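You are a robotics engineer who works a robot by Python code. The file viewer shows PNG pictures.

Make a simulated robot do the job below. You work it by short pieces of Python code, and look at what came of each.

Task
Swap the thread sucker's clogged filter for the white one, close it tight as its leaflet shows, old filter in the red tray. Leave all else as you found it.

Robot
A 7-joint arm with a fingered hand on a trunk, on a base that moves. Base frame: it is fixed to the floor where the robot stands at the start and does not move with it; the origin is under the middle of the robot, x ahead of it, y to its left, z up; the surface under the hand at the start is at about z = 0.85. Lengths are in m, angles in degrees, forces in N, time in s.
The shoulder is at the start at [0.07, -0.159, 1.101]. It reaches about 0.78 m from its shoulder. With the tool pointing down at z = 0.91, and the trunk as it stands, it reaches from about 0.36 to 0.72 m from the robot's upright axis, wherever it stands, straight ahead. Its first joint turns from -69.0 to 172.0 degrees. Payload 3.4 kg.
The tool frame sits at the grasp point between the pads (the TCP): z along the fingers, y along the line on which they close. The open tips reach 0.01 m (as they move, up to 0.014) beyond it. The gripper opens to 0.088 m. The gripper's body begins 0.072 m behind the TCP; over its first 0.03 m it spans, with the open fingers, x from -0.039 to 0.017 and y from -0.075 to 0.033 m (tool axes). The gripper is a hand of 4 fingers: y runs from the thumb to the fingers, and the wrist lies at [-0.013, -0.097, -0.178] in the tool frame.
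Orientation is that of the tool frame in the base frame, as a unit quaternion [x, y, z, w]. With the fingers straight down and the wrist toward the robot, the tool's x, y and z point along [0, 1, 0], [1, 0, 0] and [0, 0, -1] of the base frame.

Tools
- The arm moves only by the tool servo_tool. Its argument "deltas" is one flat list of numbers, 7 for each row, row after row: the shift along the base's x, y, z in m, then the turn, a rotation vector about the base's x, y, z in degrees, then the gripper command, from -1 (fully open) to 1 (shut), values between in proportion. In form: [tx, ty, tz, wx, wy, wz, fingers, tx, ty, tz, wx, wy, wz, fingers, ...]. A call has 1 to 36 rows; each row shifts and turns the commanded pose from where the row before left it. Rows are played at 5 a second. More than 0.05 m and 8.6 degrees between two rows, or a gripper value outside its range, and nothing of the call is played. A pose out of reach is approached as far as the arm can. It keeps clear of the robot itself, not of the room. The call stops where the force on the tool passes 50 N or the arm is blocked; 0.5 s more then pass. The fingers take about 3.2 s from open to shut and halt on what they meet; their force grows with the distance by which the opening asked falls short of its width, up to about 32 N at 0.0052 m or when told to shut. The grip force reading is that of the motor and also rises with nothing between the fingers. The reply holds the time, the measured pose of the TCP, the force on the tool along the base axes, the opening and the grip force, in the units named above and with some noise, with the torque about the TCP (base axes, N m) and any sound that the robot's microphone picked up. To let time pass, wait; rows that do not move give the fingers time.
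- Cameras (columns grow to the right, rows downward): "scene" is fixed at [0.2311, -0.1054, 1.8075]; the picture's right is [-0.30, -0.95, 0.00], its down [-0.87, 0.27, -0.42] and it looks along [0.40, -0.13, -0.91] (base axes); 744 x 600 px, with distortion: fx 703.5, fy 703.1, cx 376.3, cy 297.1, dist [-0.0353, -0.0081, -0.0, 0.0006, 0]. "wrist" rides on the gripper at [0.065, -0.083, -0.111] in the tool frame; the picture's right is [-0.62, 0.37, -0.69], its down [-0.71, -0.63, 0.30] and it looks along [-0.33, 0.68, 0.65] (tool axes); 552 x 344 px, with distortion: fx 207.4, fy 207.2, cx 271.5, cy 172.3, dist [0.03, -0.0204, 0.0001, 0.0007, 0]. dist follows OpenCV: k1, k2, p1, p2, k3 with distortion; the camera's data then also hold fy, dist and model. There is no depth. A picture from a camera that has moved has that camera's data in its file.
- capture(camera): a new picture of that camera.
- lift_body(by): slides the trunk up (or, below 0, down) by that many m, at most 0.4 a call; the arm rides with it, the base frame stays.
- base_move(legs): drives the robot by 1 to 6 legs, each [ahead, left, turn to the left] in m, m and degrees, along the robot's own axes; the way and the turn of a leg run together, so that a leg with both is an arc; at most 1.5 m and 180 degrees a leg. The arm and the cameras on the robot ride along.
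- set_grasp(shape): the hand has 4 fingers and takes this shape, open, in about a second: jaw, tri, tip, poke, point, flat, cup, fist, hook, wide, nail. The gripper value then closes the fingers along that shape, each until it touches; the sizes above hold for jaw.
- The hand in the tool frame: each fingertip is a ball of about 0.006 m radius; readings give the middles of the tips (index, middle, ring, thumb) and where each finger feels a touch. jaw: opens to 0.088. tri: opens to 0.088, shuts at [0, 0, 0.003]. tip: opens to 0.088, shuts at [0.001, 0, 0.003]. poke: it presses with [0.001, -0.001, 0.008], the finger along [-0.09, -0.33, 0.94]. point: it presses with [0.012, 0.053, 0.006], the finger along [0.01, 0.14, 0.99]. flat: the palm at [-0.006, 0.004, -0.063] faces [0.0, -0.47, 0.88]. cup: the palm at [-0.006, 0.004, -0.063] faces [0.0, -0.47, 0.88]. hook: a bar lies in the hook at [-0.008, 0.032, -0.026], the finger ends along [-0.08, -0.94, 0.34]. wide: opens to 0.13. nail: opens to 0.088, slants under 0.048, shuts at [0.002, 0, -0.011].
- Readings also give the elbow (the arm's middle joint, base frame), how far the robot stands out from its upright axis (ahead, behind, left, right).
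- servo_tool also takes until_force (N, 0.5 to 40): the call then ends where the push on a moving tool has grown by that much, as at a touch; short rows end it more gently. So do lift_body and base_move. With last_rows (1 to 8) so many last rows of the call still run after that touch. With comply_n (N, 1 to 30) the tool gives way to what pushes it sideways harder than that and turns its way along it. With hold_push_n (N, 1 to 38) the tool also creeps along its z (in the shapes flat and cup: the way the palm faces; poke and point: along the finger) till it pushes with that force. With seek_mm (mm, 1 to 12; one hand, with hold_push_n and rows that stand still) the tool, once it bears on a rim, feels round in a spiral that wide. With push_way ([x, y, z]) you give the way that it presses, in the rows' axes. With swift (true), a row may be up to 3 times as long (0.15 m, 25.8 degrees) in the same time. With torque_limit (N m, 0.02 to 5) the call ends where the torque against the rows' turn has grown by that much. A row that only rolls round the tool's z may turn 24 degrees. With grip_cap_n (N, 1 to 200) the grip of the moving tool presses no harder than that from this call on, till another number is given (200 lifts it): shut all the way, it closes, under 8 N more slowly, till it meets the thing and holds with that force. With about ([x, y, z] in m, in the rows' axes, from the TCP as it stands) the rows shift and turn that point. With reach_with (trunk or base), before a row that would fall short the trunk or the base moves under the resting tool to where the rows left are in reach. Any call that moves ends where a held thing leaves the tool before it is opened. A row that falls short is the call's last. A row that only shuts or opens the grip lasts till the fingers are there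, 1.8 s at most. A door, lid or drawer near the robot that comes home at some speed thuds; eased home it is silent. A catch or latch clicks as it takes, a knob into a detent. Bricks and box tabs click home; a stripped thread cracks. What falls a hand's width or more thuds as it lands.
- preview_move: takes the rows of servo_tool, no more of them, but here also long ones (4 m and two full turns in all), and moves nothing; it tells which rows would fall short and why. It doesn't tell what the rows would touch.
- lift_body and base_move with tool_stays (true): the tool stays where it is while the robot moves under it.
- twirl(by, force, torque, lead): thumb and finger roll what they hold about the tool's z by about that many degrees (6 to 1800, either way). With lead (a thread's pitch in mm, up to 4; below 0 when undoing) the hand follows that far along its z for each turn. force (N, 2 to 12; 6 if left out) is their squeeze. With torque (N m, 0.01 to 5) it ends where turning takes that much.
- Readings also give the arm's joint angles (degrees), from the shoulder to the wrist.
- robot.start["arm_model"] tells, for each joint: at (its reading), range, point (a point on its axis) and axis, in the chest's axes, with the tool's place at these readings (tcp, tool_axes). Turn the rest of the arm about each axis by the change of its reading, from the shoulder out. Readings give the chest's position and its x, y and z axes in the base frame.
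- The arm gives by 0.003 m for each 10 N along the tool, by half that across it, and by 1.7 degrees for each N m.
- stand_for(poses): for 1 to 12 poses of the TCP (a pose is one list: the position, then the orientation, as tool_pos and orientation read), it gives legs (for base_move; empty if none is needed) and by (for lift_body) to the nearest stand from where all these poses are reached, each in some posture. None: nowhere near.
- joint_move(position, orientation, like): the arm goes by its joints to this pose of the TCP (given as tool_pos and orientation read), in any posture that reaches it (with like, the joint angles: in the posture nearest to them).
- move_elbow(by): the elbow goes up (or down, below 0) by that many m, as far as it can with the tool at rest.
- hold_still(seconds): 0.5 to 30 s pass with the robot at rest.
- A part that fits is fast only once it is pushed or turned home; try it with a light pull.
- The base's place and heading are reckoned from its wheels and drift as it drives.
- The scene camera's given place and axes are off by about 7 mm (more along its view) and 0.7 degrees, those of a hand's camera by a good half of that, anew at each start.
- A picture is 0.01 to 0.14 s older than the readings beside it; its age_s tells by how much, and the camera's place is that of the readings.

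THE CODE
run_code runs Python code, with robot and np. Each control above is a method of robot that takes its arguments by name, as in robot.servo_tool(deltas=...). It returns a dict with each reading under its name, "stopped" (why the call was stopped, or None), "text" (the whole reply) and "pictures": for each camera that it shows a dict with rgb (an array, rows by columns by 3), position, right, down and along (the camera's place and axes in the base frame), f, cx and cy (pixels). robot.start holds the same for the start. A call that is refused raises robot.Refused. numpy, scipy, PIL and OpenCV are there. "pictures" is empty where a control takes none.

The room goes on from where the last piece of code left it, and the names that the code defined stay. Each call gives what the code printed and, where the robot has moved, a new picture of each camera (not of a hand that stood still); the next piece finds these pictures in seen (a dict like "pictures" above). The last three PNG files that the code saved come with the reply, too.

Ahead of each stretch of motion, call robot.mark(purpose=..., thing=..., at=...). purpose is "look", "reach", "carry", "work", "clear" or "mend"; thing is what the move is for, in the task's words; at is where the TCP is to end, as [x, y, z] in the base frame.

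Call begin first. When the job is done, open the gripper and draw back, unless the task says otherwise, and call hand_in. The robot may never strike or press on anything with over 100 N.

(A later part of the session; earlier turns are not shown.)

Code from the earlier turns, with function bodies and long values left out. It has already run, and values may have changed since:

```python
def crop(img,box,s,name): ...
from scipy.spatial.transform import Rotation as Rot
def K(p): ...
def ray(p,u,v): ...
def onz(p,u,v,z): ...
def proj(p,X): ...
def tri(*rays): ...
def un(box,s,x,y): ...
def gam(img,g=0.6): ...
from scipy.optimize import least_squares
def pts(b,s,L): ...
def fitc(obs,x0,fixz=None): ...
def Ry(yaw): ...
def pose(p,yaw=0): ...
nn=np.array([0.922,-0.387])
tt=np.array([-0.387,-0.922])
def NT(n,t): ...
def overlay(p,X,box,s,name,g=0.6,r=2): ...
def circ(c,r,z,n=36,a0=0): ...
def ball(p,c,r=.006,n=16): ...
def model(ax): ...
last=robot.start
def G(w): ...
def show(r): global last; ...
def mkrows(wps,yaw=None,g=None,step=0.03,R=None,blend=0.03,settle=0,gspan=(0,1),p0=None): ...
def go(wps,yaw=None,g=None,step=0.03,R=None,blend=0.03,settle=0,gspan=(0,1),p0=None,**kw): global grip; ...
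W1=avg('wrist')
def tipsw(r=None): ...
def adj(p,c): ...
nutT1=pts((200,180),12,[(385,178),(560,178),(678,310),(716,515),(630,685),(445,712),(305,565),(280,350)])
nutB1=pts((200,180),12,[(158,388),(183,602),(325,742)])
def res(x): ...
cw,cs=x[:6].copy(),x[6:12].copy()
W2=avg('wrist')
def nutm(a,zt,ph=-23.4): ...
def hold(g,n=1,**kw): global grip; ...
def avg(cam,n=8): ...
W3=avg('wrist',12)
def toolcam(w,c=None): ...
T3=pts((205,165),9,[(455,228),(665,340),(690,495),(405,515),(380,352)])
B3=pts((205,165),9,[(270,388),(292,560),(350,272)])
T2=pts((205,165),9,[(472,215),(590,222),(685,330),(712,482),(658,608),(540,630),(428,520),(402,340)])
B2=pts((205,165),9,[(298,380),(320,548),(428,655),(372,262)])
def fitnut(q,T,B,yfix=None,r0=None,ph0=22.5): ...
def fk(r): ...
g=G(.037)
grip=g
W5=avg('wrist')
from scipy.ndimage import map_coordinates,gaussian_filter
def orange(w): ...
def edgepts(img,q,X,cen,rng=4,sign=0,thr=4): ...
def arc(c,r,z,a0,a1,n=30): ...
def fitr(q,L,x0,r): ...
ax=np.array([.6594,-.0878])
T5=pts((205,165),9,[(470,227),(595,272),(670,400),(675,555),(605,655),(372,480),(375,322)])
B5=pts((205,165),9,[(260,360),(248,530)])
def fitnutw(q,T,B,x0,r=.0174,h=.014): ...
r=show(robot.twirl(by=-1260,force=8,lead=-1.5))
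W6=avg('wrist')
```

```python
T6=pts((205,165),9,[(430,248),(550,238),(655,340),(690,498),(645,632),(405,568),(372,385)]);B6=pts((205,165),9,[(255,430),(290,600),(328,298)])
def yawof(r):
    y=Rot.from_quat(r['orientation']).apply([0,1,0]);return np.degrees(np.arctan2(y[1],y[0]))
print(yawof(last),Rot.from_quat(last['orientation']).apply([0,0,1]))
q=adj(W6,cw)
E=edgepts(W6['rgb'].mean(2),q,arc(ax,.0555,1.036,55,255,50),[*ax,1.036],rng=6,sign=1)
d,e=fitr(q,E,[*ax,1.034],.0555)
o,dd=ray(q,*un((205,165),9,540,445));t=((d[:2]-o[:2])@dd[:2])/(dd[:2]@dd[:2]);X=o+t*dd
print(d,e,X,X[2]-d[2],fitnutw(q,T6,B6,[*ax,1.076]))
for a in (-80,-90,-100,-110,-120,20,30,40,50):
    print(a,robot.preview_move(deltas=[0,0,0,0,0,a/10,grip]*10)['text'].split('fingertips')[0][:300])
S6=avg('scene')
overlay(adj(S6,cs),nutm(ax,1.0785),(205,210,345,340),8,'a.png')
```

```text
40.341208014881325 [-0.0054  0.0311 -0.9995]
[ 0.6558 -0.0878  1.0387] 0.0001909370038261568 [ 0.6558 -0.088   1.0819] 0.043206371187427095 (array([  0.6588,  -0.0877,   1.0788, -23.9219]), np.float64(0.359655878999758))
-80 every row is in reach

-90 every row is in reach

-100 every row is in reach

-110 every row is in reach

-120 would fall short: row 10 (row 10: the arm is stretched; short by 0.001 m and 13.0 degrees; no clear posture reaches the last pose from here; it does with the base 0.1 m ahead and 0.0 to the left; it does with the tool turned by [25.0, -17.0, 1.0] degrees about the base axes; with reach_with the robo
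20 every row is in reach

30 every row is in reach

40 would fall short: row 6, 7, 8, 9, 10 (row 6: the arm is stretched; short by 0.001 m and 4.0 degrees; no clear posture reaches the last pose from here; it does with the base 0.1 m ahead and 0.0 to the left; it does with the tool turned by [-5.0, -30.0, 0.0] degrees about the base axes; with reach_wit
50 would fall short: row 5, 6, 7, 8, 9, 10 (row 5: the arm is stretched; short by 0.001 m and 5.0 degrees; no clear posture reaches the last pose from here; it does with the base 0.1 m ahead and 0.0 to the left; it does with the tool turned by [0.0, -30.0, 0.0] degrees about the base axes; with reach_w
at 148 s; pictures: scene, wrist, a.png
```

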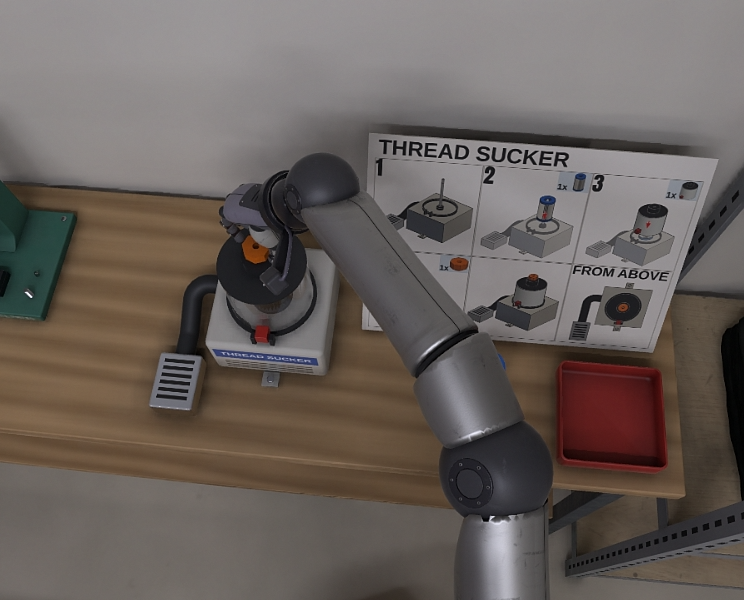

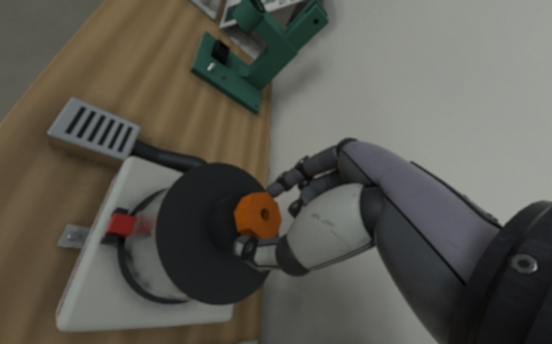

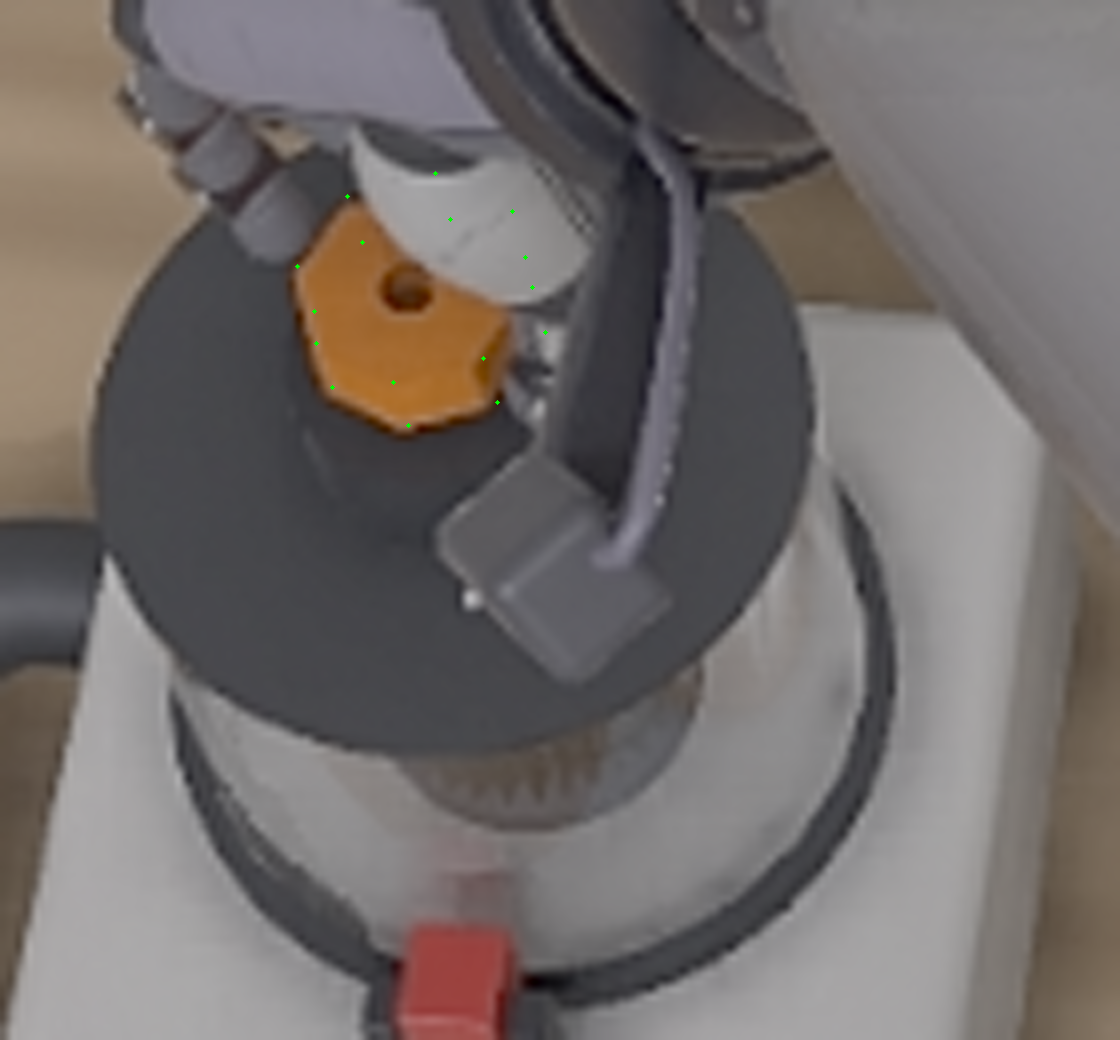

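```python
def est(r=None):
    r=r or last
    return 0.65*(fk(r)+np.array([0,0,r['chest position'][2]-1.1012]))+0.35*np.array(r['tool_pos'])
def brief(r,tag=''):
    global last
    last=r
    print(tag,'t',r['time'],'p',est(r),'yaw %.1f'%yawof(r),'z',Rot.from_quat(r['orientation']).apply([0,0,1])[:2].round(3),'F',r.get('mean force',r['force']),'T',r['wrist_torque'],'w',r['width'],'ff',r['finger_force'],'touch',r.get('touch'),'stop',r['stopped'],[l for l in r['text'].split('\n') if 'sound' in l or 'heard' in l])
    return r
def play(rows,**kw):
    global grip
    rows=np.array(rows,float).reshape(-1,7);r=robot.servo_tool(deltas=[float(v) for v in rows.ravel()],**kw);grip=float(rows[-1,6]);return r
def prof(n): 
    w=np.r_[.5,np.ones(n-2),.5];return w/w.sum()
def turnrows(dyaw,dp,g,n): return [[*(np.array(dp)*f),0,0,dyaw*f,g] for f in prof(n)]
def still(g,n=1): return [[0,0,0,0,0,0,g]]*n
ax=np.array([.6593,-.0876]);GO=G(.043)
robot.mark(purpose='work',thing='orange nut',at=[*ax,1.078])
y0=yawof(last);fix=(Ry(y0)*Rot.from_quat(last['orientation']).inv()).as_rotvec(degrees=True)
cmd=np.array([*ax,1.0755])
rows=[[0,0,0,*fix,GO]]+turnrows(-46.4-y0,cmd-est(),GO,7)+still(GO,1)
brief(play(rows),'back');Wa=avg('wrist',3)
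brief(play(still(1,2)+turnrows(90,[0,0,.0016],1,8)+still(1,3),grip_cap_n=8),'turn');Wb=avg('wrist',3);cmd[2]+=.0016
print(last['joint angles'])
overlay(Wa,[],(205,165,315,275),6,'a.png');overlay(Wb,[],(205,165,315,275),6,'b.png')
```

```text
back t 150.3 p [ 0.6593 -0.0868  1.075 ] yaw -46.2 z [-0.002  0.006] F [0.5, 0.0, 0.3] T [0.0, 0.0, 0.01] w 0.04 ff 0.1 touch None stop None []
turn t 154.1 p [ 0.6592 -0.0874  1.0754] yaw 43.5 z [-0.002 -0.004] F [1.89, 0.81, -1.53] T [-0.02, -0.01, -0.06] w 0.0244 ff 8.1 touch [[0.0004, 0.015, 0.0036], None, None, [-0.0002, -0.0163, 0.0023]] stop None []
[122.9, 17.3, 44.0, 46.3, -25.4, -58.1, -33.1]
at 154 s; pictures: scene, wrist, a.png, b.png
```

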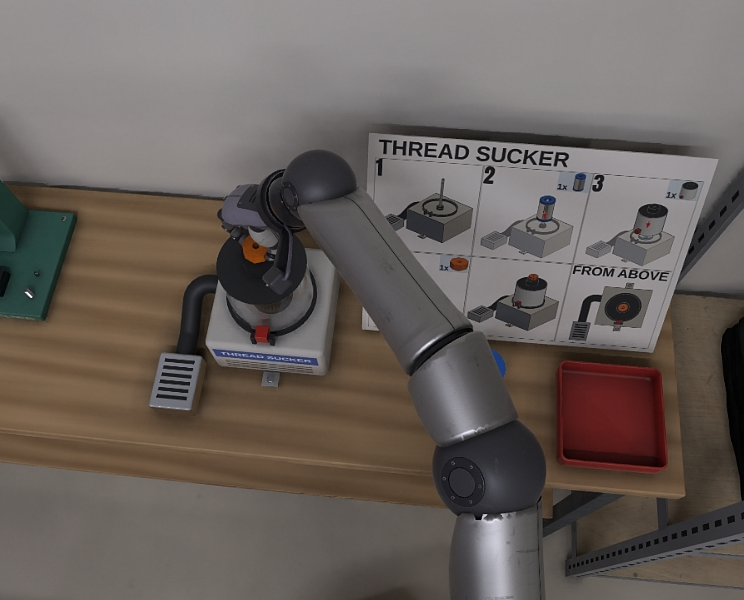

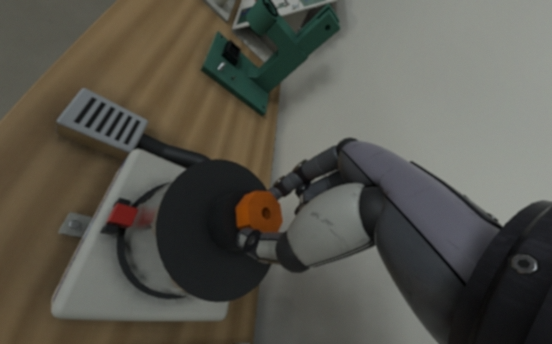

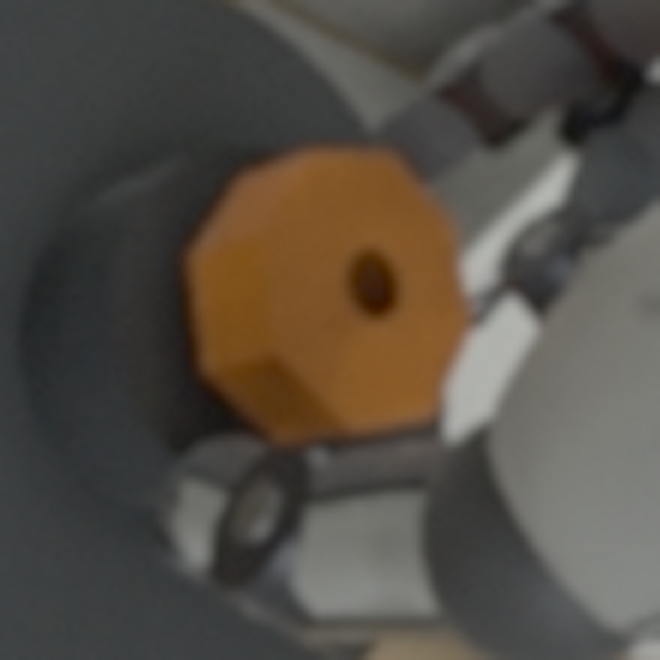

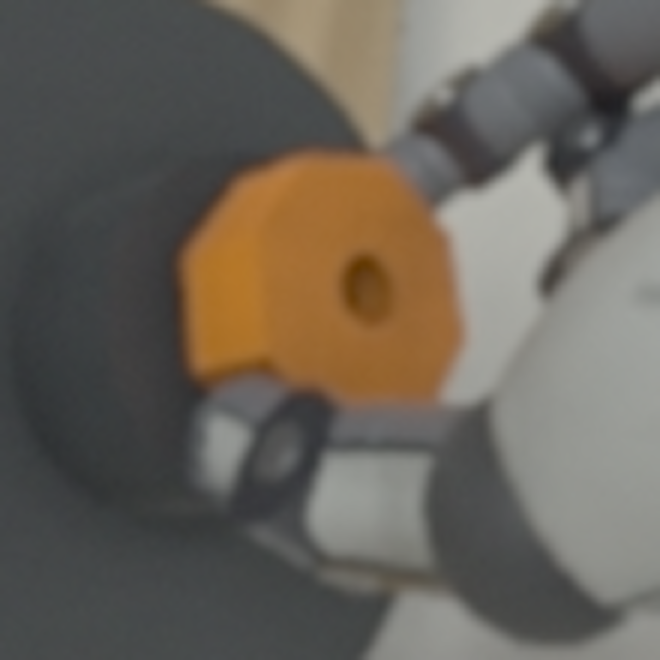

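```python
def holeuv(w,guess=(266,213),rad=8):
    Rr=gaussian_filter(w['rgb'][...,0],.7);yy,xx=np.mgrid[:Rr.shape[0],:Rr.shape[1]]
    u,v=guess
    for it in range(4):
        m=(xx-u)**2+(yy-v)**2<rad**2
        lo=Rr[m].min();hi=np.percentile(Rr[m],70);wt=np.clip((hi-Rr)/(hi-lo)-.25,0,.3)*m
        u,v=(wt*xx).sum()/wt.sum(),(wt*yy).sum()/wt.sum()
    return u,v
def nuth(w,yaw):
    q=adj(w,cw)
    E=edgepts(w['rgb'].mean(2),q,arc(ax,.0555,1.036,15+yaw,215+yaw,50),[*ax,1.036],rng=6,sign=1)
    d,e=fitr(q,E,[*ax,1.034],.0555);uv=holeuv(w)
    o,dd=ray(q,*uv);t=((d[:2]-o[:2])@dd[:2])/(dd[:2]@dd[:2]);X=o+t*dd
    return round((X[2]-d[2]-.0403)*1000,2),np.round(uv,1)
print(nuth(W3,0),nuth(W6,40),nuth(Wa,-46),nuth(Wb,43.5))
hprev=nuth(Wb,43.5)[0];zg=1.0755+.000375;nstroke=1
ax=np.array([.6596,-.0876])
def undo(N):
    global cmd,zg,hprev,nstroke,Wb
    for i in range(N):
        tgt=np.array([*ax,zg])
        r=play(still(GO,1)+turnrows(-90,tgt-cmd,GO,7)+still(GO,1)+still(1,2)+turnrows(90,[0,0,.0024],1,8)+still(1,3),grip_cap_n=8)
        cmd=tgt+[0,0,.0024];zg+=.000375;nstroke+=1
        brief(r,str(nstroke));Wb=avg('wrist',3);h,uv=nuth(Wb,43.5);print('   h',h,uv)
        jump=h-hprev;hprev=h
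        if r['stopped'] or r['mean force'][2]>-1.2 or jump>1.1 or np.hypot(*r['mean force'][:2])>6: print('break');break
robot.mark(purpose='work',thing='orange nut',at=[*ax,1.081])
undo(8)
overlay(Wb,[],(205,165,315,275),6,'b.png')
```

```text
(np.float64(0.72), array([265.8, 213.2])) (np.float64(2.89), array([264.5, 213.8])) (np.float64(2.55), array([266.6, 212.2])) (np.float64(3.16), array([265.7, 212.4]))
2 t 160.7 p [ 0.6589 -0.0872  1.0763] yaw 43.6 z [-0.006  0.002] F [-0.17, 0.84, -3.23] T [0.03, 0.01, -0.02] w 0.0276 ff 7.4 touch [[0.0002, 0.0157, 0.0027], None, None, [0.0003, -0.0157, 0.0017]] stop None []
   h 3.26 [266.1 212.5]
3 t 167.3 p [ 0.6587 -0.0868  1.0767] yaw 43.6 z [-0.     0.004] F [0.84, 0.83, -1.87] T [0.0, 0.0, -0.03] w 0.0249 ff 8.1 touch [[-0.0001, 0.0164, 0.0026], None, None, [0.0, -0.0162, 0.0037]] stop None []
   h 3.38 [265.6 213.5]
4 t 173.9 p [ 0.6594 -0.0869  1.078 ] yaw 43.6 z [-0.003 -0.001] F [0.57, 0.82, -2.53] T [0.04, -0.01, -0.02] w 0.0251 ff 8.0 touch [[-0.0003, 0.0154, 0.0041], None, None, [0.0003, -0.0167, 0.0023]] stop None []
   h 3.94 [265.1 212.9]
5 t 180.5 p [ 0.6589 -0.0877  1.077 ] yaw 43.5 z [0. 0.] F [-1.0, -0.3, -1.84] T [0.01, 0.01, -0.07] w 0.027 ff 8.0 touch [[0.001, 0.0166, 0.0028], None, None, [0.0001, -0.0163, 0.0023]] stop None []
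   h 4.38 [266.2 212.7]
6 t 187.1 p [ 0.6589 -0.0876  1.0778] yaw 43.6 z [-0.006  0.001] F [0.88, 0.41, -2.88] T [0.02, 0.01, -0.06] w 0.0249 ff 8.6 touch [[0.0014, 0.0162, 0.004], None, None, [-0.0013, -0.0148, 0.0029]] stop None []
   h 4.79 [265.7 212.6]
7 t 193.7 p [ 0.659  -0.0872  1.0775] yaw 43.7 z [-0.002  0.001] F [-0.64, 0.58, -2.57] T [0.01, 0.0, -0.04] w 0.026 ff 8.2 touch [[-0.0001, 0.0152, 0.0028], None, None, [-0.0001, -0.0156, 0.0028]] stop None []
   h 5.04 [265.8 212.5]
8 t 200.3 p [ 0.6587 -0.0874  1.079 ] yaw 43.8 z [ 0.002 -0.001] F [-0.2, -0.31, -0.16] T [0.02, 0.03, 0.02] w 0.0253 ff 8.5 touch [[0.0008, 0.0159, 0.0035], None, None, [0.0, -0.0161, 0.0027]] stop None []
   h 6.6 [266.2 212.5]
break
at 200 s; pictures: scene, wrist, b.png
```

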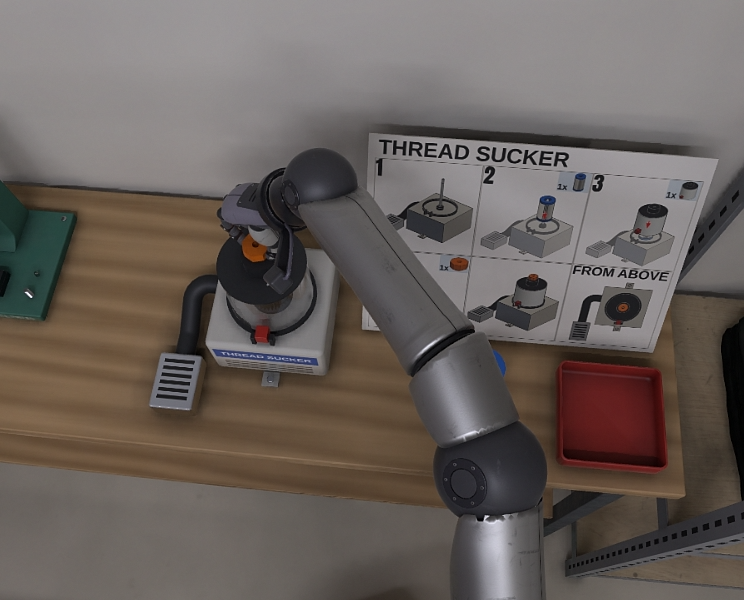

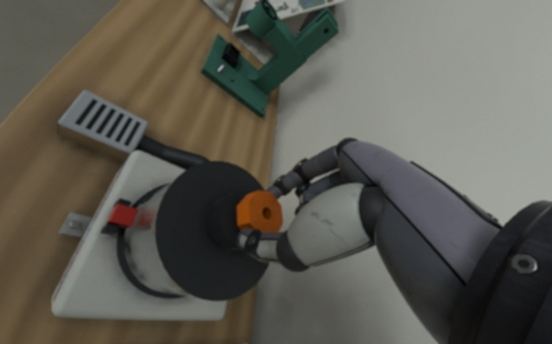

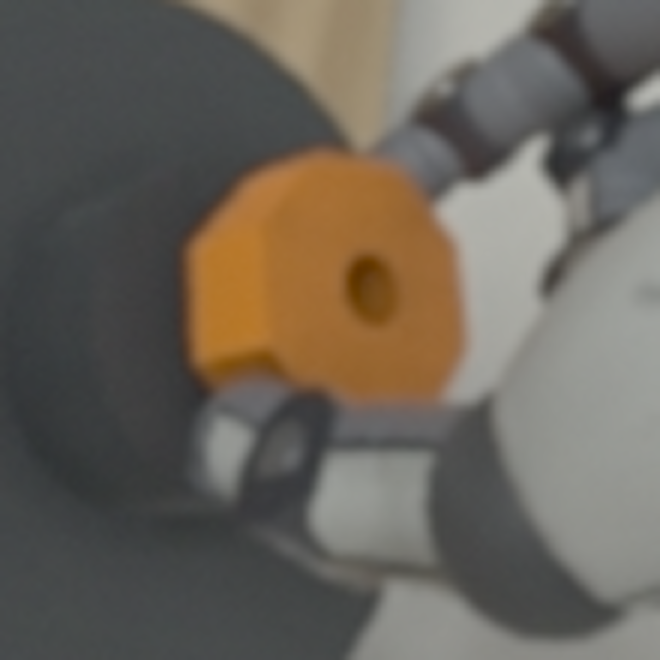

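```python
Loff=last;Woff=avg('wrist');Soff=avg('scene');cmd_off=cmd.copy()
nutspot=np.array([.515,-.035])
robot.mark(purpose='carry',thing='orange nut',at=[*nutspot,.865])
r=brief(play([[0,0,.004,0,0,0,1]]*7,until_force=5),'lift');cmd[2]+=.028
W7=avg('wrist');S7=avg('scene');L7=last
overlay(W7,[],(175,165,315,285),7,'a.png');overlay(S7,[],(205,190,345,330),7,'b.png')
print(cmd,nutspot@nn,nutspot@tt)
overlay(adj(S7,cs),np.vstack([circ(nutspot,.0175,.853),circ([.487,-.185],.056,.853)]),(130,280,530,500),3,'c.png')
```

```text
lift t 202.2 p [ 0.6599 -0.0865  1.1068] yaw 43.7 z [-0.001 -0.002] F [-0.9, 1.0, 0.7] T [-0.01, -0.01, 0.0] w 0.0258 ff 8.3 touch [[0.0002, 0.0152, 0.0037], None, None, [0.0011, -0.0158, 0.0036]] stop None []
[ 0.6596 -0.0876  1.1085] 0.48837500000000006 -0.16703500000000002
at 202 s; pictures: scene, wrist, a.png, b.png, c.png
```

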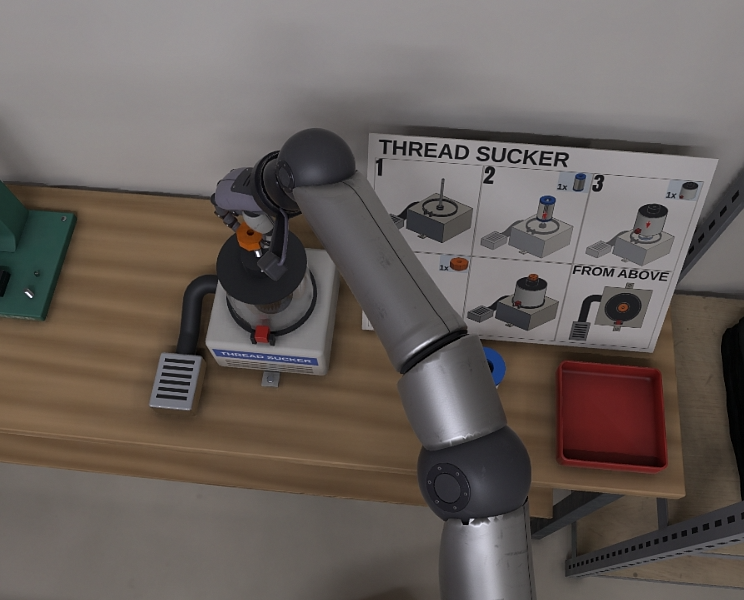

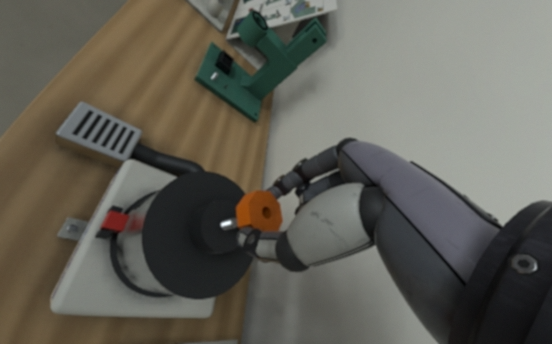

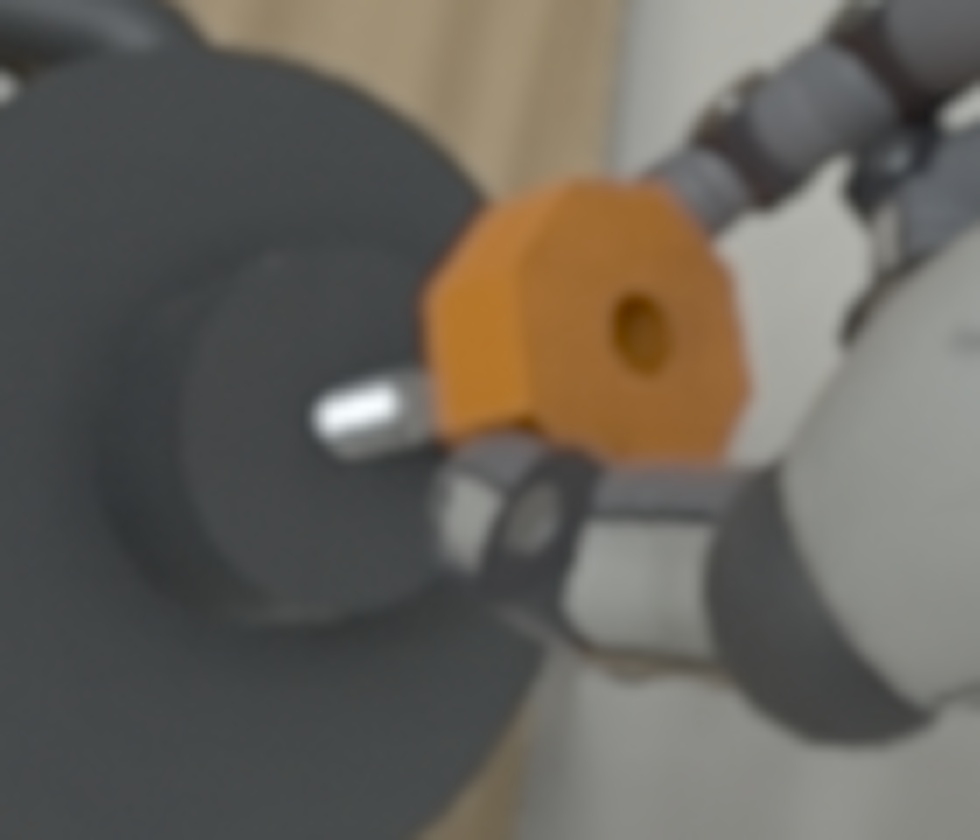

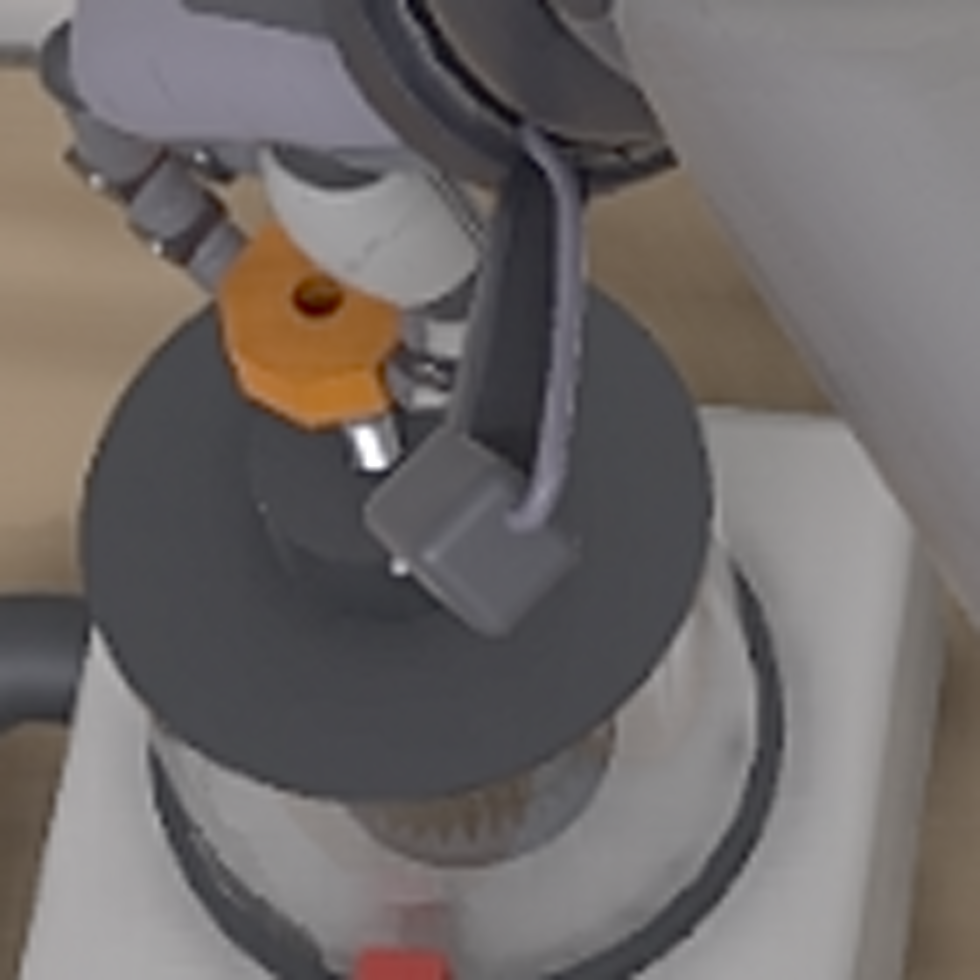

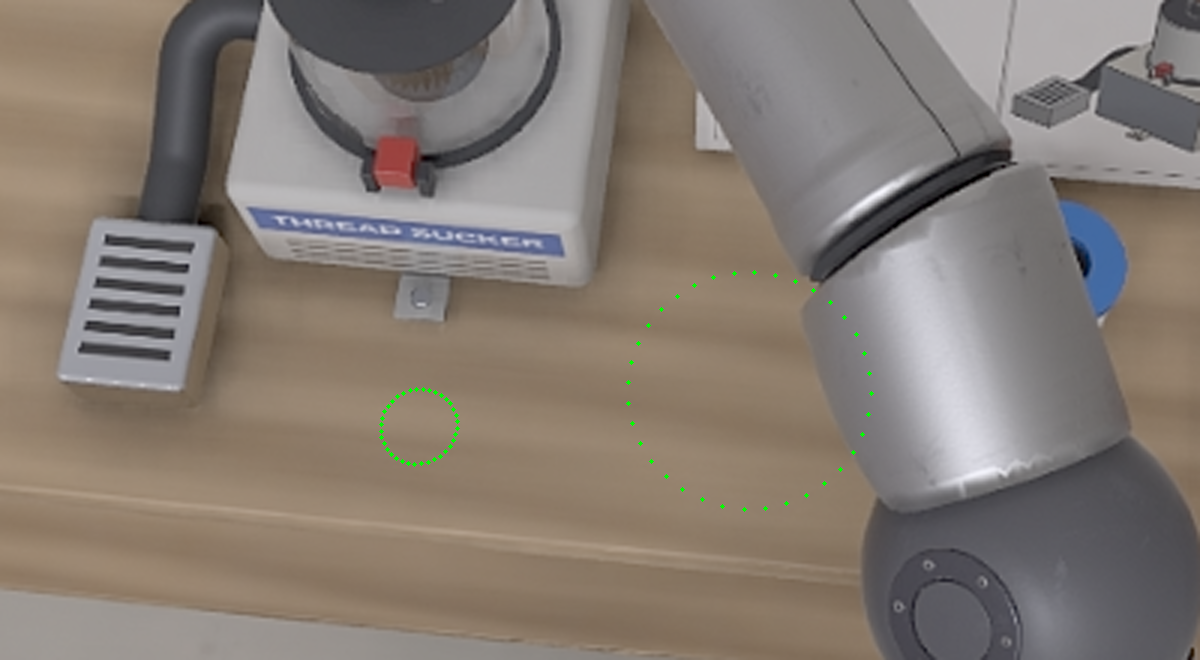

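```python
cyaw=43.6
def mv(wps,yaw=None,g=None,step=0.035,blend=0.04,settle=0,gspan=(0,1),yspan=(0,1),tag='',**kw):
    """flowing path from the tracked commanded pose"""
    global cmd,cyaw
    Pn=[cmd.copy()]+[np.array(w,float) for w in wps];path=[Pn[0]]
    for i in range(1,len(Pn)-1):
        a,b,c=Pn[i-1:i+2];la=np.linalg.norm(b-a);lc=np.linalg.norm(c-b);bl=blend[i-1] if np.ndim(blend) else blend
        s=b+(a-b)/la*min(bl,la/2 if i>1 else la*.95);e=b+(c-b)/lc*min(bl,lc/2 if i<len(Pn)-2 else lc*.95)
        for t in np.linspace(0,1,12): path.append((1-t)**2*s+2*t*(1-t)*b+t*t*e)
    path.append(Pn[-1]);path=np.array(path)
    L=np.r_[0,np.cumsum(np.linalg.norm(np.diff(path,axis=0),axis=1))]+np.arange(len(path))*1e-9
    dy=0 if yaw is None else yaw-cyaw
    n=max(1,int(np.ceil(max(L[-1]/step,abs(dy)/7/(yspan[1]-yspan[0])))))
    w=np.ones(n) if n<3 else np.r_[.35,.7,np.ones(n-2),.7,.35]
    u=np.r_[0,np.cumsum(w)/w.sum()]
    Q=np.stack([np.interp(u*L[-1],L,path[:,k]) for k in range(3)],1)
    Y=dy*np.clip((u-yspan[0])/(yspan[1]-yspan[0]),0,1)
    g1=grip if g is None else g;Gs=grip+(g1-grip)*np.clip((u-gspan[0])/(gspan[1]-gspan[0]),0,1)
    rows=[[*(Q[i+1]-Q[i]),0,0,Y[i+1]-Y[i],Gs[i+1]] for i in range(len(w))]+still(g1,settle)
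    if kw.pop('preview',False):
        print(robot.preview_move(deltas=[float(v) for v in np.ravel(rows)])['text'][:700]);return
    r=play(kw.pop('pre',[])+rows,**kw);brief(r,tag)
    if r['stopped']: cmd=est(r);cyaw=cyaw if yaw is None else yawof(r)
    else: cmd=Pn[-1].copy();cyaw+=dy
    return r
nutspot=np.array([.52,-.037])
robot.mark(purpose='carry',thing='orange nut',at=[*nutspot,.863])
r=mv([[*nutspot,1.105],[*nutspot,.876]],blend=.075,settle=1,tag='over')
if not r['stopped']:
    r=brief(play([[0,0,-.002,0,0,0,1]]*11,until_force=2),'down');cmd=est()
print(r['text'])
W8=avg('wrist');overlay(W8,[],(175,165,315,285),7,'a.png')
```

```text
over t 205.1 p [ 0.5199 -0.0372  0.8745] yaw 43.7 z [ 0.002 -0.001] F [-1.1, 0.4, 0.1] T [0.03, 0.05, -0.02] w 0.0268 ff 7.8 touch [[-0.0004, 0.0151, 0.003], None, None, [0.0006, -0.0166, 0.0024]] stop None []
down t 207.2 p [ 0.5197 -0.036   0.8648] yaw 43.7 z [-0.001 -0.002] F [0.2, -0.9, -0.5] T [0.01, 0.01, 0.02] w 0.0273 ff 8.2 touch [[-0.0002, 0.0153, 0.0033], None, None, [0.0013, -0.016, 0.0027]] stop stopped in row 8: the force on the tool changed by as much as was asked; the commanded pose now lies on the row's line, as far along as the tool got []
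time: 207.2
tool_pos: [0.5198, -0.035, 0.8644]
orientation: [0.393, 0.92, -0.001, 0.0]
force: [0.2, -0.9, -0.5]
wrist_torque: [0.01, 0.01, 0.02]
width: 0.0273
finger_force: 8.2
shape: tip
fingertips: [[0.0002, 0.0178, 0.0032], [-0.0074, -0.0019, -0.049], [-0.0215, -0.0041, -0.0554], [0.0018, -0.0211, 0.0017]]
touch: [[-0.0002, 0.0153, 0.0033], -, -, [0.0013, -0.016, 0.0027]]
joint angles: [129.9, 17.8, 23.0, 104.8, -40.5, -3.2, -8.5]
elbow: [0.2947, -0.2338, 1.2534]
joints allow a turn about the tool's z of: [30.0, -160.0]
trunk travel left (down, up): [-0.724, 0.116]
robot x, y, heading: [0.002, -0.0006, 0.2]
stands out: [0.566, 0.225, 0.225, 0.301]
chest position: [0.001, -0.0011, 1.1009]
chest axes: [[1.0, 0.0, -0.0007], [0.0, 1.0, 0.0009], [0.0007, -0.0009, 1.0]]
stopped in row 8: the force on the tool changed by as much as was asked; the commanded pose now lies on the row's line, as far along as the tool got
at 207 s; pictures: scene, wrist, a.png
```

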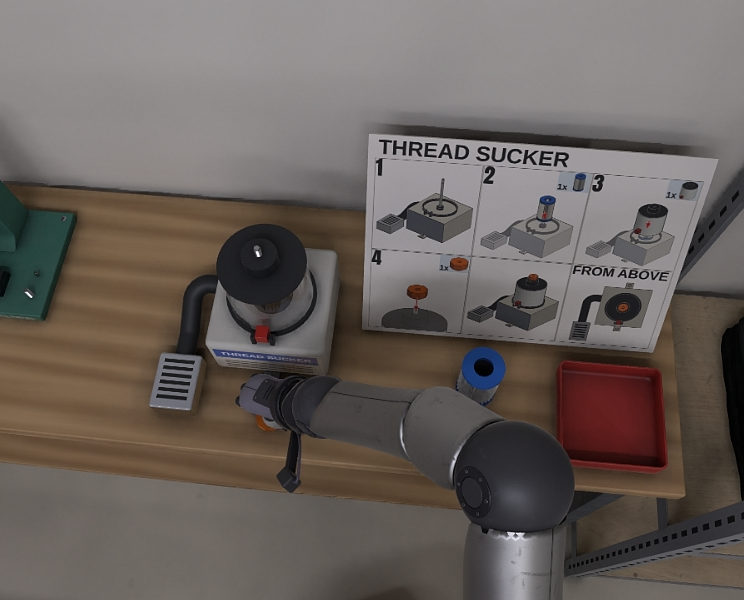

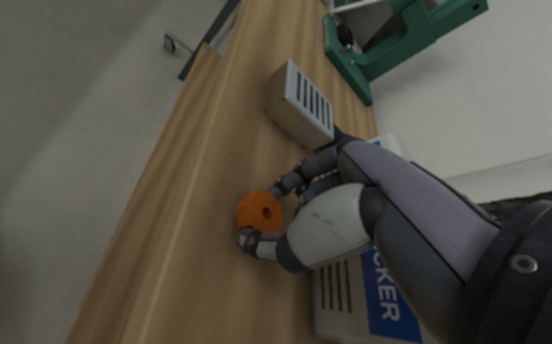

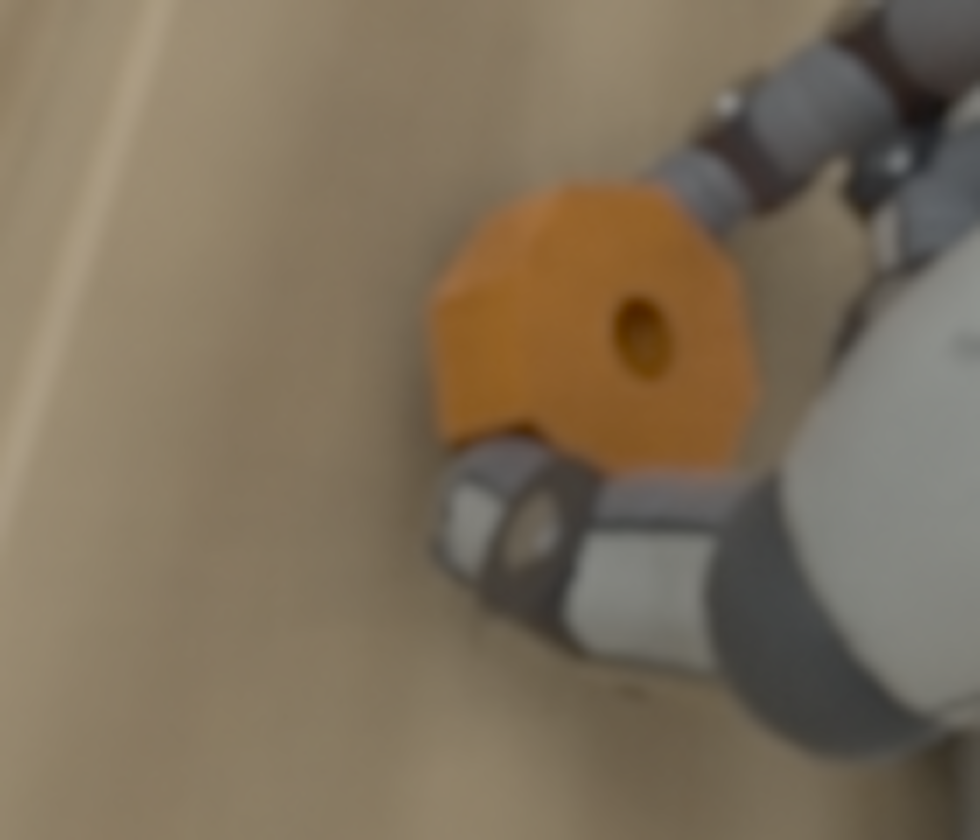

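```python
S8=avg('scene',12);Lnut=last
cmd=np.array([.52,-.037,.8648]);nutpose=cmd.copy()
q=adj(S8,cs)
overlay(q,np.vstack([circ(ax,.022,1.0615),circ(ax,.0555,1.036),[[*ax,1.0745]],[[*ax,1.0615]]]),(200,215,345,385),6,'a.png',.5)
for yw in (43.6,30,15):
  for zt in (1.205,1.225):
    d=np.array([*ax,1.052])-np.array([.52,-.037,1.1])
    print(yw,zt,robot.preview_move(deltas=[0,0,.235,0,0,0,0,*map(float,d),0,0,yw-43.6,0,0,0,zt-1.052,0,0,0,0])['text'].split('fingertips')[0][:300])
```

```text
43.6 1.205 would fall short: row 3 (row 3: the arm is stretched; short by 0.048 m and 0.0 degrees; the last pose is in reach with the trunk moved by 0.05 m; with reach_with the robot looks for a place from which the rows are in reach)

43.6 1.225 would fall short: row 3 (row 3: the arm is stretched; short by 0.07 m and 0.0 degrees; the last pose is in reach with the trunk moved by 0.1 m; with reach_with the robot looks for a place from which the rows are in reach)

30 1.205 would fall short: row 3 (row 3: the arm is stretched; short by 0.016 m and 0.0 degrees; the last pose is in reach with the trunk moved by 0.05 m; with reach_with the robot looks for a place from which the rows are in reach)

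30 1.225 would fall short: row 3 (row 3: the arm is stretched; short by 0.037 m and 0.0 degrees; the last pose is in reach with the trunk moved by 0.05 m; with reach_with the robot looks for a place from which the rows are in reach)

15 1.205 every row is in reach

15 1.225 would fall short: row 3 (row 3: the arm is stretched; short by 0.017 m and 0.0 degrees; the last pose is in reach with the trunk moved by 0.05 m; with reach_with the robot looks for a place from which the rows are in reach)
at 207 s; pictures: scene, wrist, a.png
```

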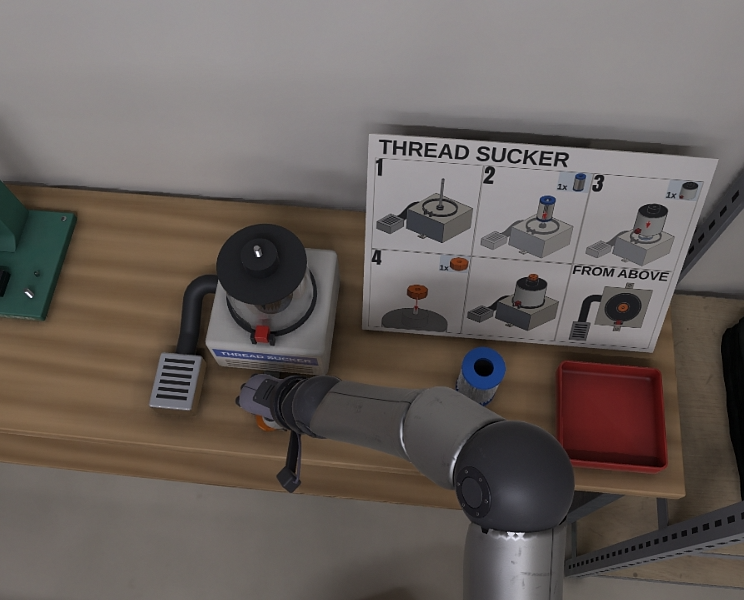

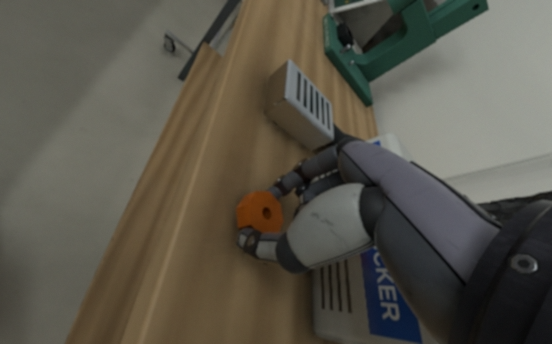

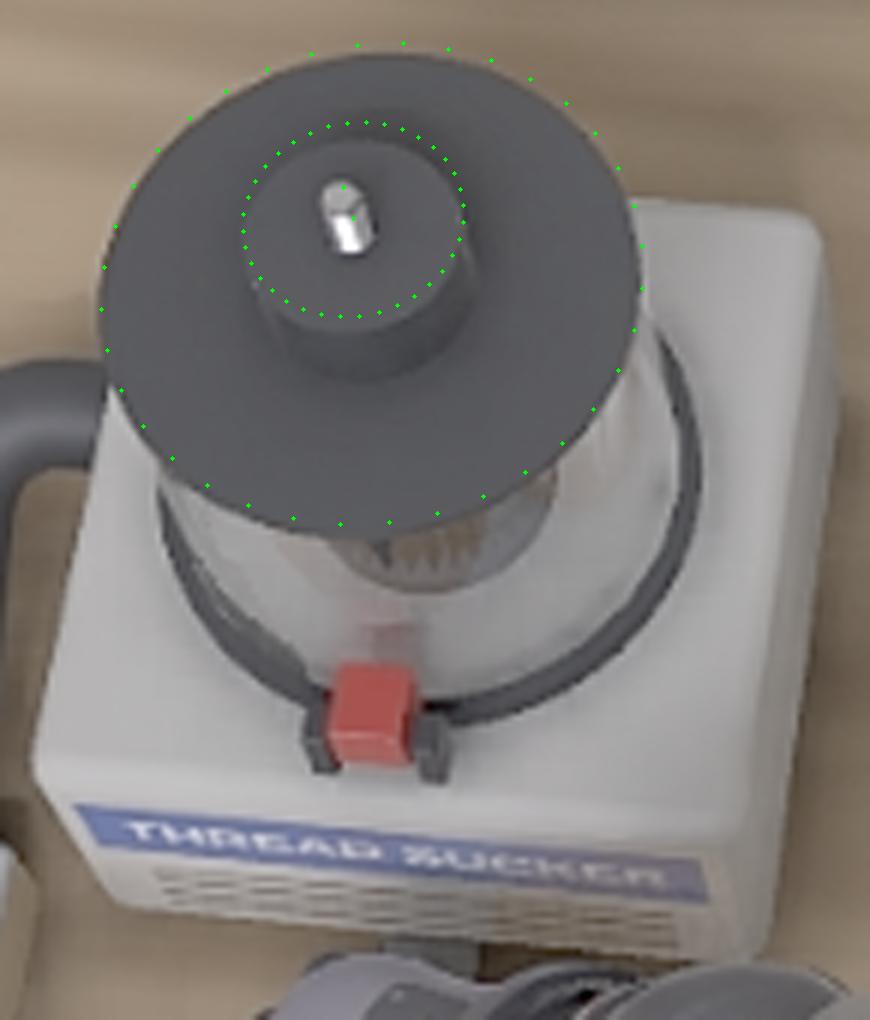

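```python
robot.mark(purpose='clear',thing='orange nut',at=[.52,-.037,.965])
brief(play(still(G(.05),1)),'open')
brief(robot.lift_body(by=0.1),'trunk');cmd[2]+=.1
robot.mark(purpose='reach',thing='cover',at=[*ax,1.0515])
show(robot.set_grasp(shape='tri'));grip=-1.
ax=np.array([.6592,-.0876])
r=mv([[.52,-.037,1.115],[*ax,1.115],[*ax,1.0515]],yaw=30,g=G(.06),blend=[.07,.03],step=.03,settle=2,gspan=(0,.7),yspan=(0,.7),tag='at boss')
print(r['text'])
W9=avg('wrist');S9=avg('scene');print(S9['position'])
q=adj(W9,cw)
overlay(q,np.vstack([circ(ax,.022,1.0615),circ(ax,.022,1.036)]+[ball(q,t) for t in tipsw()[[0,1,3]]]),(195,150,335,285),7,'a.png',.45)
```

```text
open t 208.8 p [ 0.5202 -0.0361  0.865 ] yaw 43.7 z [-0.001 -0.002] F [0.12, 0.01, -0.06] T [0.01, 0.0, -0.02] w 0.0492 ff 0.1 touch None stop None []
trunk t 210.5 p [ 0.5214 -0.036   0.9643] yaw 43.7 z [-0.001 -0.002] F [0.6, 0.0, 0.9] T [0.02, -0.05, -0.04] w 0.0492 ff 0.0 touch None stop None []
time: 211.4
tool_pos: [0.5227, -0.0357, 0.9637]
orientation: [0.393, 0.92, -0.001, 0.0]
force: [-0.1, 0.1, 0.4]
wrist_torque: [-0.03, -0.02, 0.01]
width: 0.0855
finger_force: 0.1
shape: tri
fingertips: [[0.0074, 0.0485, 0.0022], [-0.0069, 0.0447, 0.0046], [-0.0212, -0.0051, -0.0473], [-0.0005, -0.0506, 0.0004]]
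joint angles: [129.7, 17.9, 23.1, 104.6, -40.7, -3.3, -8.4]
robot x, y, heading: [0.002, -0.0006, 0.2]
chest position: [0.0012, -0.0007, 1.2016]
at boss t 214.8 p [ 0.6592 -0.0883  1.0506] yaw 30.0 z [-0.002  0.004] F [-0.05, -0.1, -0.39] T [0.02, -0.01, -0.01] w 0.0616 ff 0.1 touch None stop None []
time: 214.8
tool_pos: [0.6599, -0.0894, 1.0498]
orientation: [0.5, 0.866, 0.001, -0.002]
force: [-1.1, -0.3, -0.5]
mean force: [-0.05, -0.1, -0.39]
wrist_torque: [0.02, -0.01, -0.01]
width: 0.0616
finger_force: 0.1
shape: tri
fingertips: [[0.007, 0.0365, 0.004], [-0.0072, 0.0355, 0.0031], [-0.0212, -0.0051, -0.0473], [0.0001, -0.036, 0.0022]]
joint angles: [121.0, 17.9, 32.0, 65.7, -29.0, -31.2, -16.2]
elbow: [0.317, -0.2314, 1.3205]
joints allow a turn about the tool's z of: [60.0, -40.0]
trunk travel left (down, up): [-0.824, 0.016]
robot x, y, heading: [0.002, -0.0006, 0.2]
stands out: [0.719, 0.225, 0.225, 0.304]
chest position: [0.0015, -0.0008, 1.2016]
chest axes: [[1.0, 0.0, -0.001], [0.0, 1.0, 0.001], [0.001, -0.001, 1.0]]
[ 0.2311 -0.1054  1.8075]
at 215 s; pictures: scene, wrist, a.png
```

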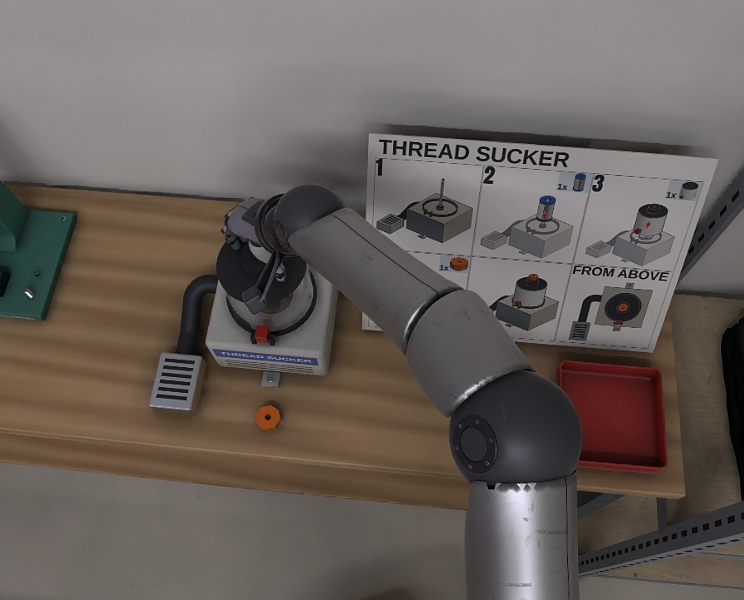

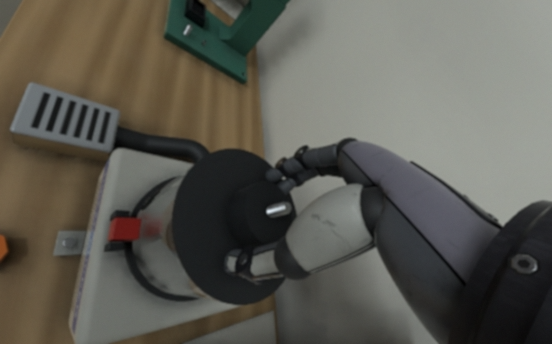

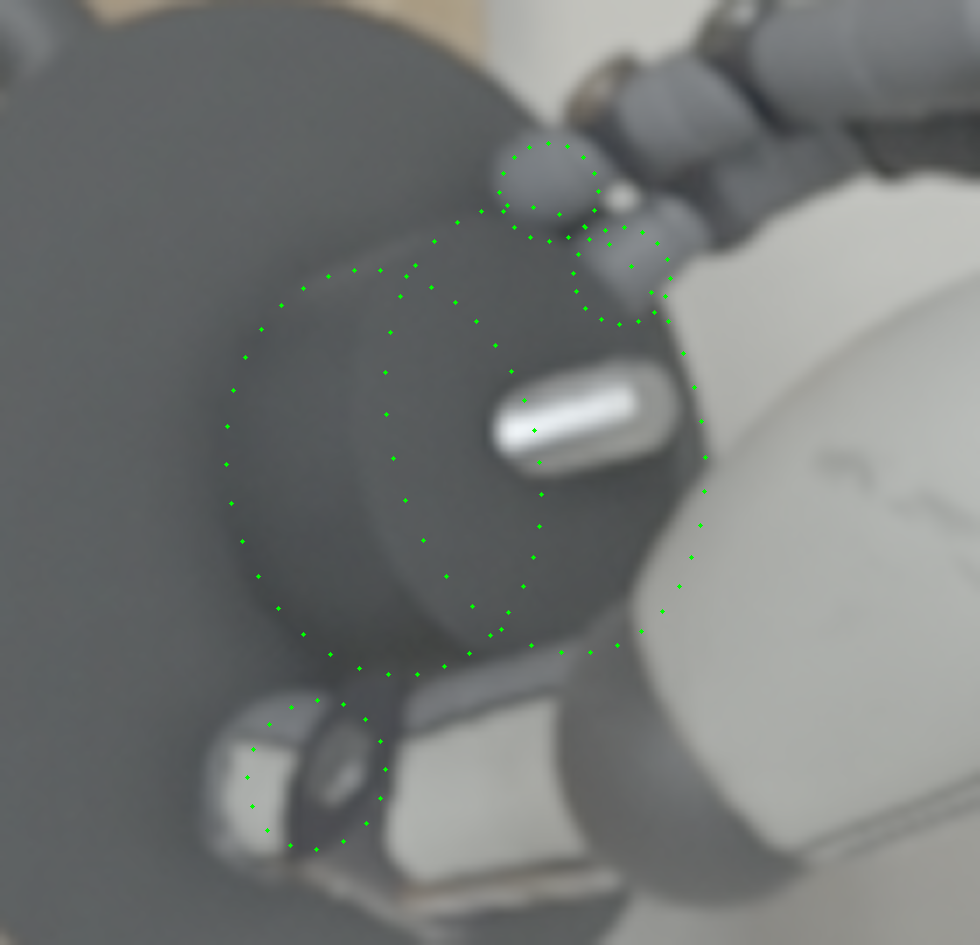

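```python
r=brief(play(still(1,4),grip_cap_n=15),'grip');print(r['fingertips'])
Wc0=avg('wrist');Sc0=avg('scene');Lc0=last;cmd_c0=cmd.copy()
covspot=np.array([.489,-.183])
robot.mark(purpose='carry',thing='cover',at=[*covspot,.973])
r=brief(play([[0,0,.005,0,0,0,1]]*9+still(1,3),until_force=10),'lift')
if r['stopped']: cmd=est()
else: cmd[2]+=.045
Wc1=avg('wrist');Sc1=avg('scene');Lc1=last;print(r['fingertips'])
overlay(Wc0,[],(90,130,335,320),4,'a.png',.45);overlay(Wc1,[],(90,130,335,320),4,'b.png',.45)
```

```text
grip t 217.1 p [ 0.659  -0.0871  1.0504] yaw 30.0 z [-0.002  0.001] F [0.53, 0.42, 0.14] T [-0.03, -0.02, 0.04] w 0.0357 ff 10.6 touch [[0.006, 0.0191, 0.0033], [-0.0072, 0.0188, 0.0026], None, [0.0011, -0.0236, 0.0034]] stop None []
[[0.0069, 0.0232, 0.0032], [-0.0075, 0.0231, 0.0023], [-0.0209, -0.0058, -0.0528], [0.0003, -0.0276, 0.0029]]
lift t 219.7 p [ 0.6596 -0.0869  1.0968] yaw 30.0 z [-0.002  0.004] F [-0.1, 0.01, -1.49] T [-0.01, 0.0, 0.04] w 0.0346 ff 15.5 touch [[0.0066, 0.0189, 0.0023], [-0.006, 0.0199, 0.0028], None, [-0.0008, -0.0223, 0.0027]] stop None []
[[0.0072, 0.022, 0.0021], [-0.0075, 0.0231, 0.0023], [-0.0213, -0.0042, -0.0551], [0.0001, -0.026, 0.0033]]
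at 220 s; pictures: scene, wrist, a.png, b.png
```

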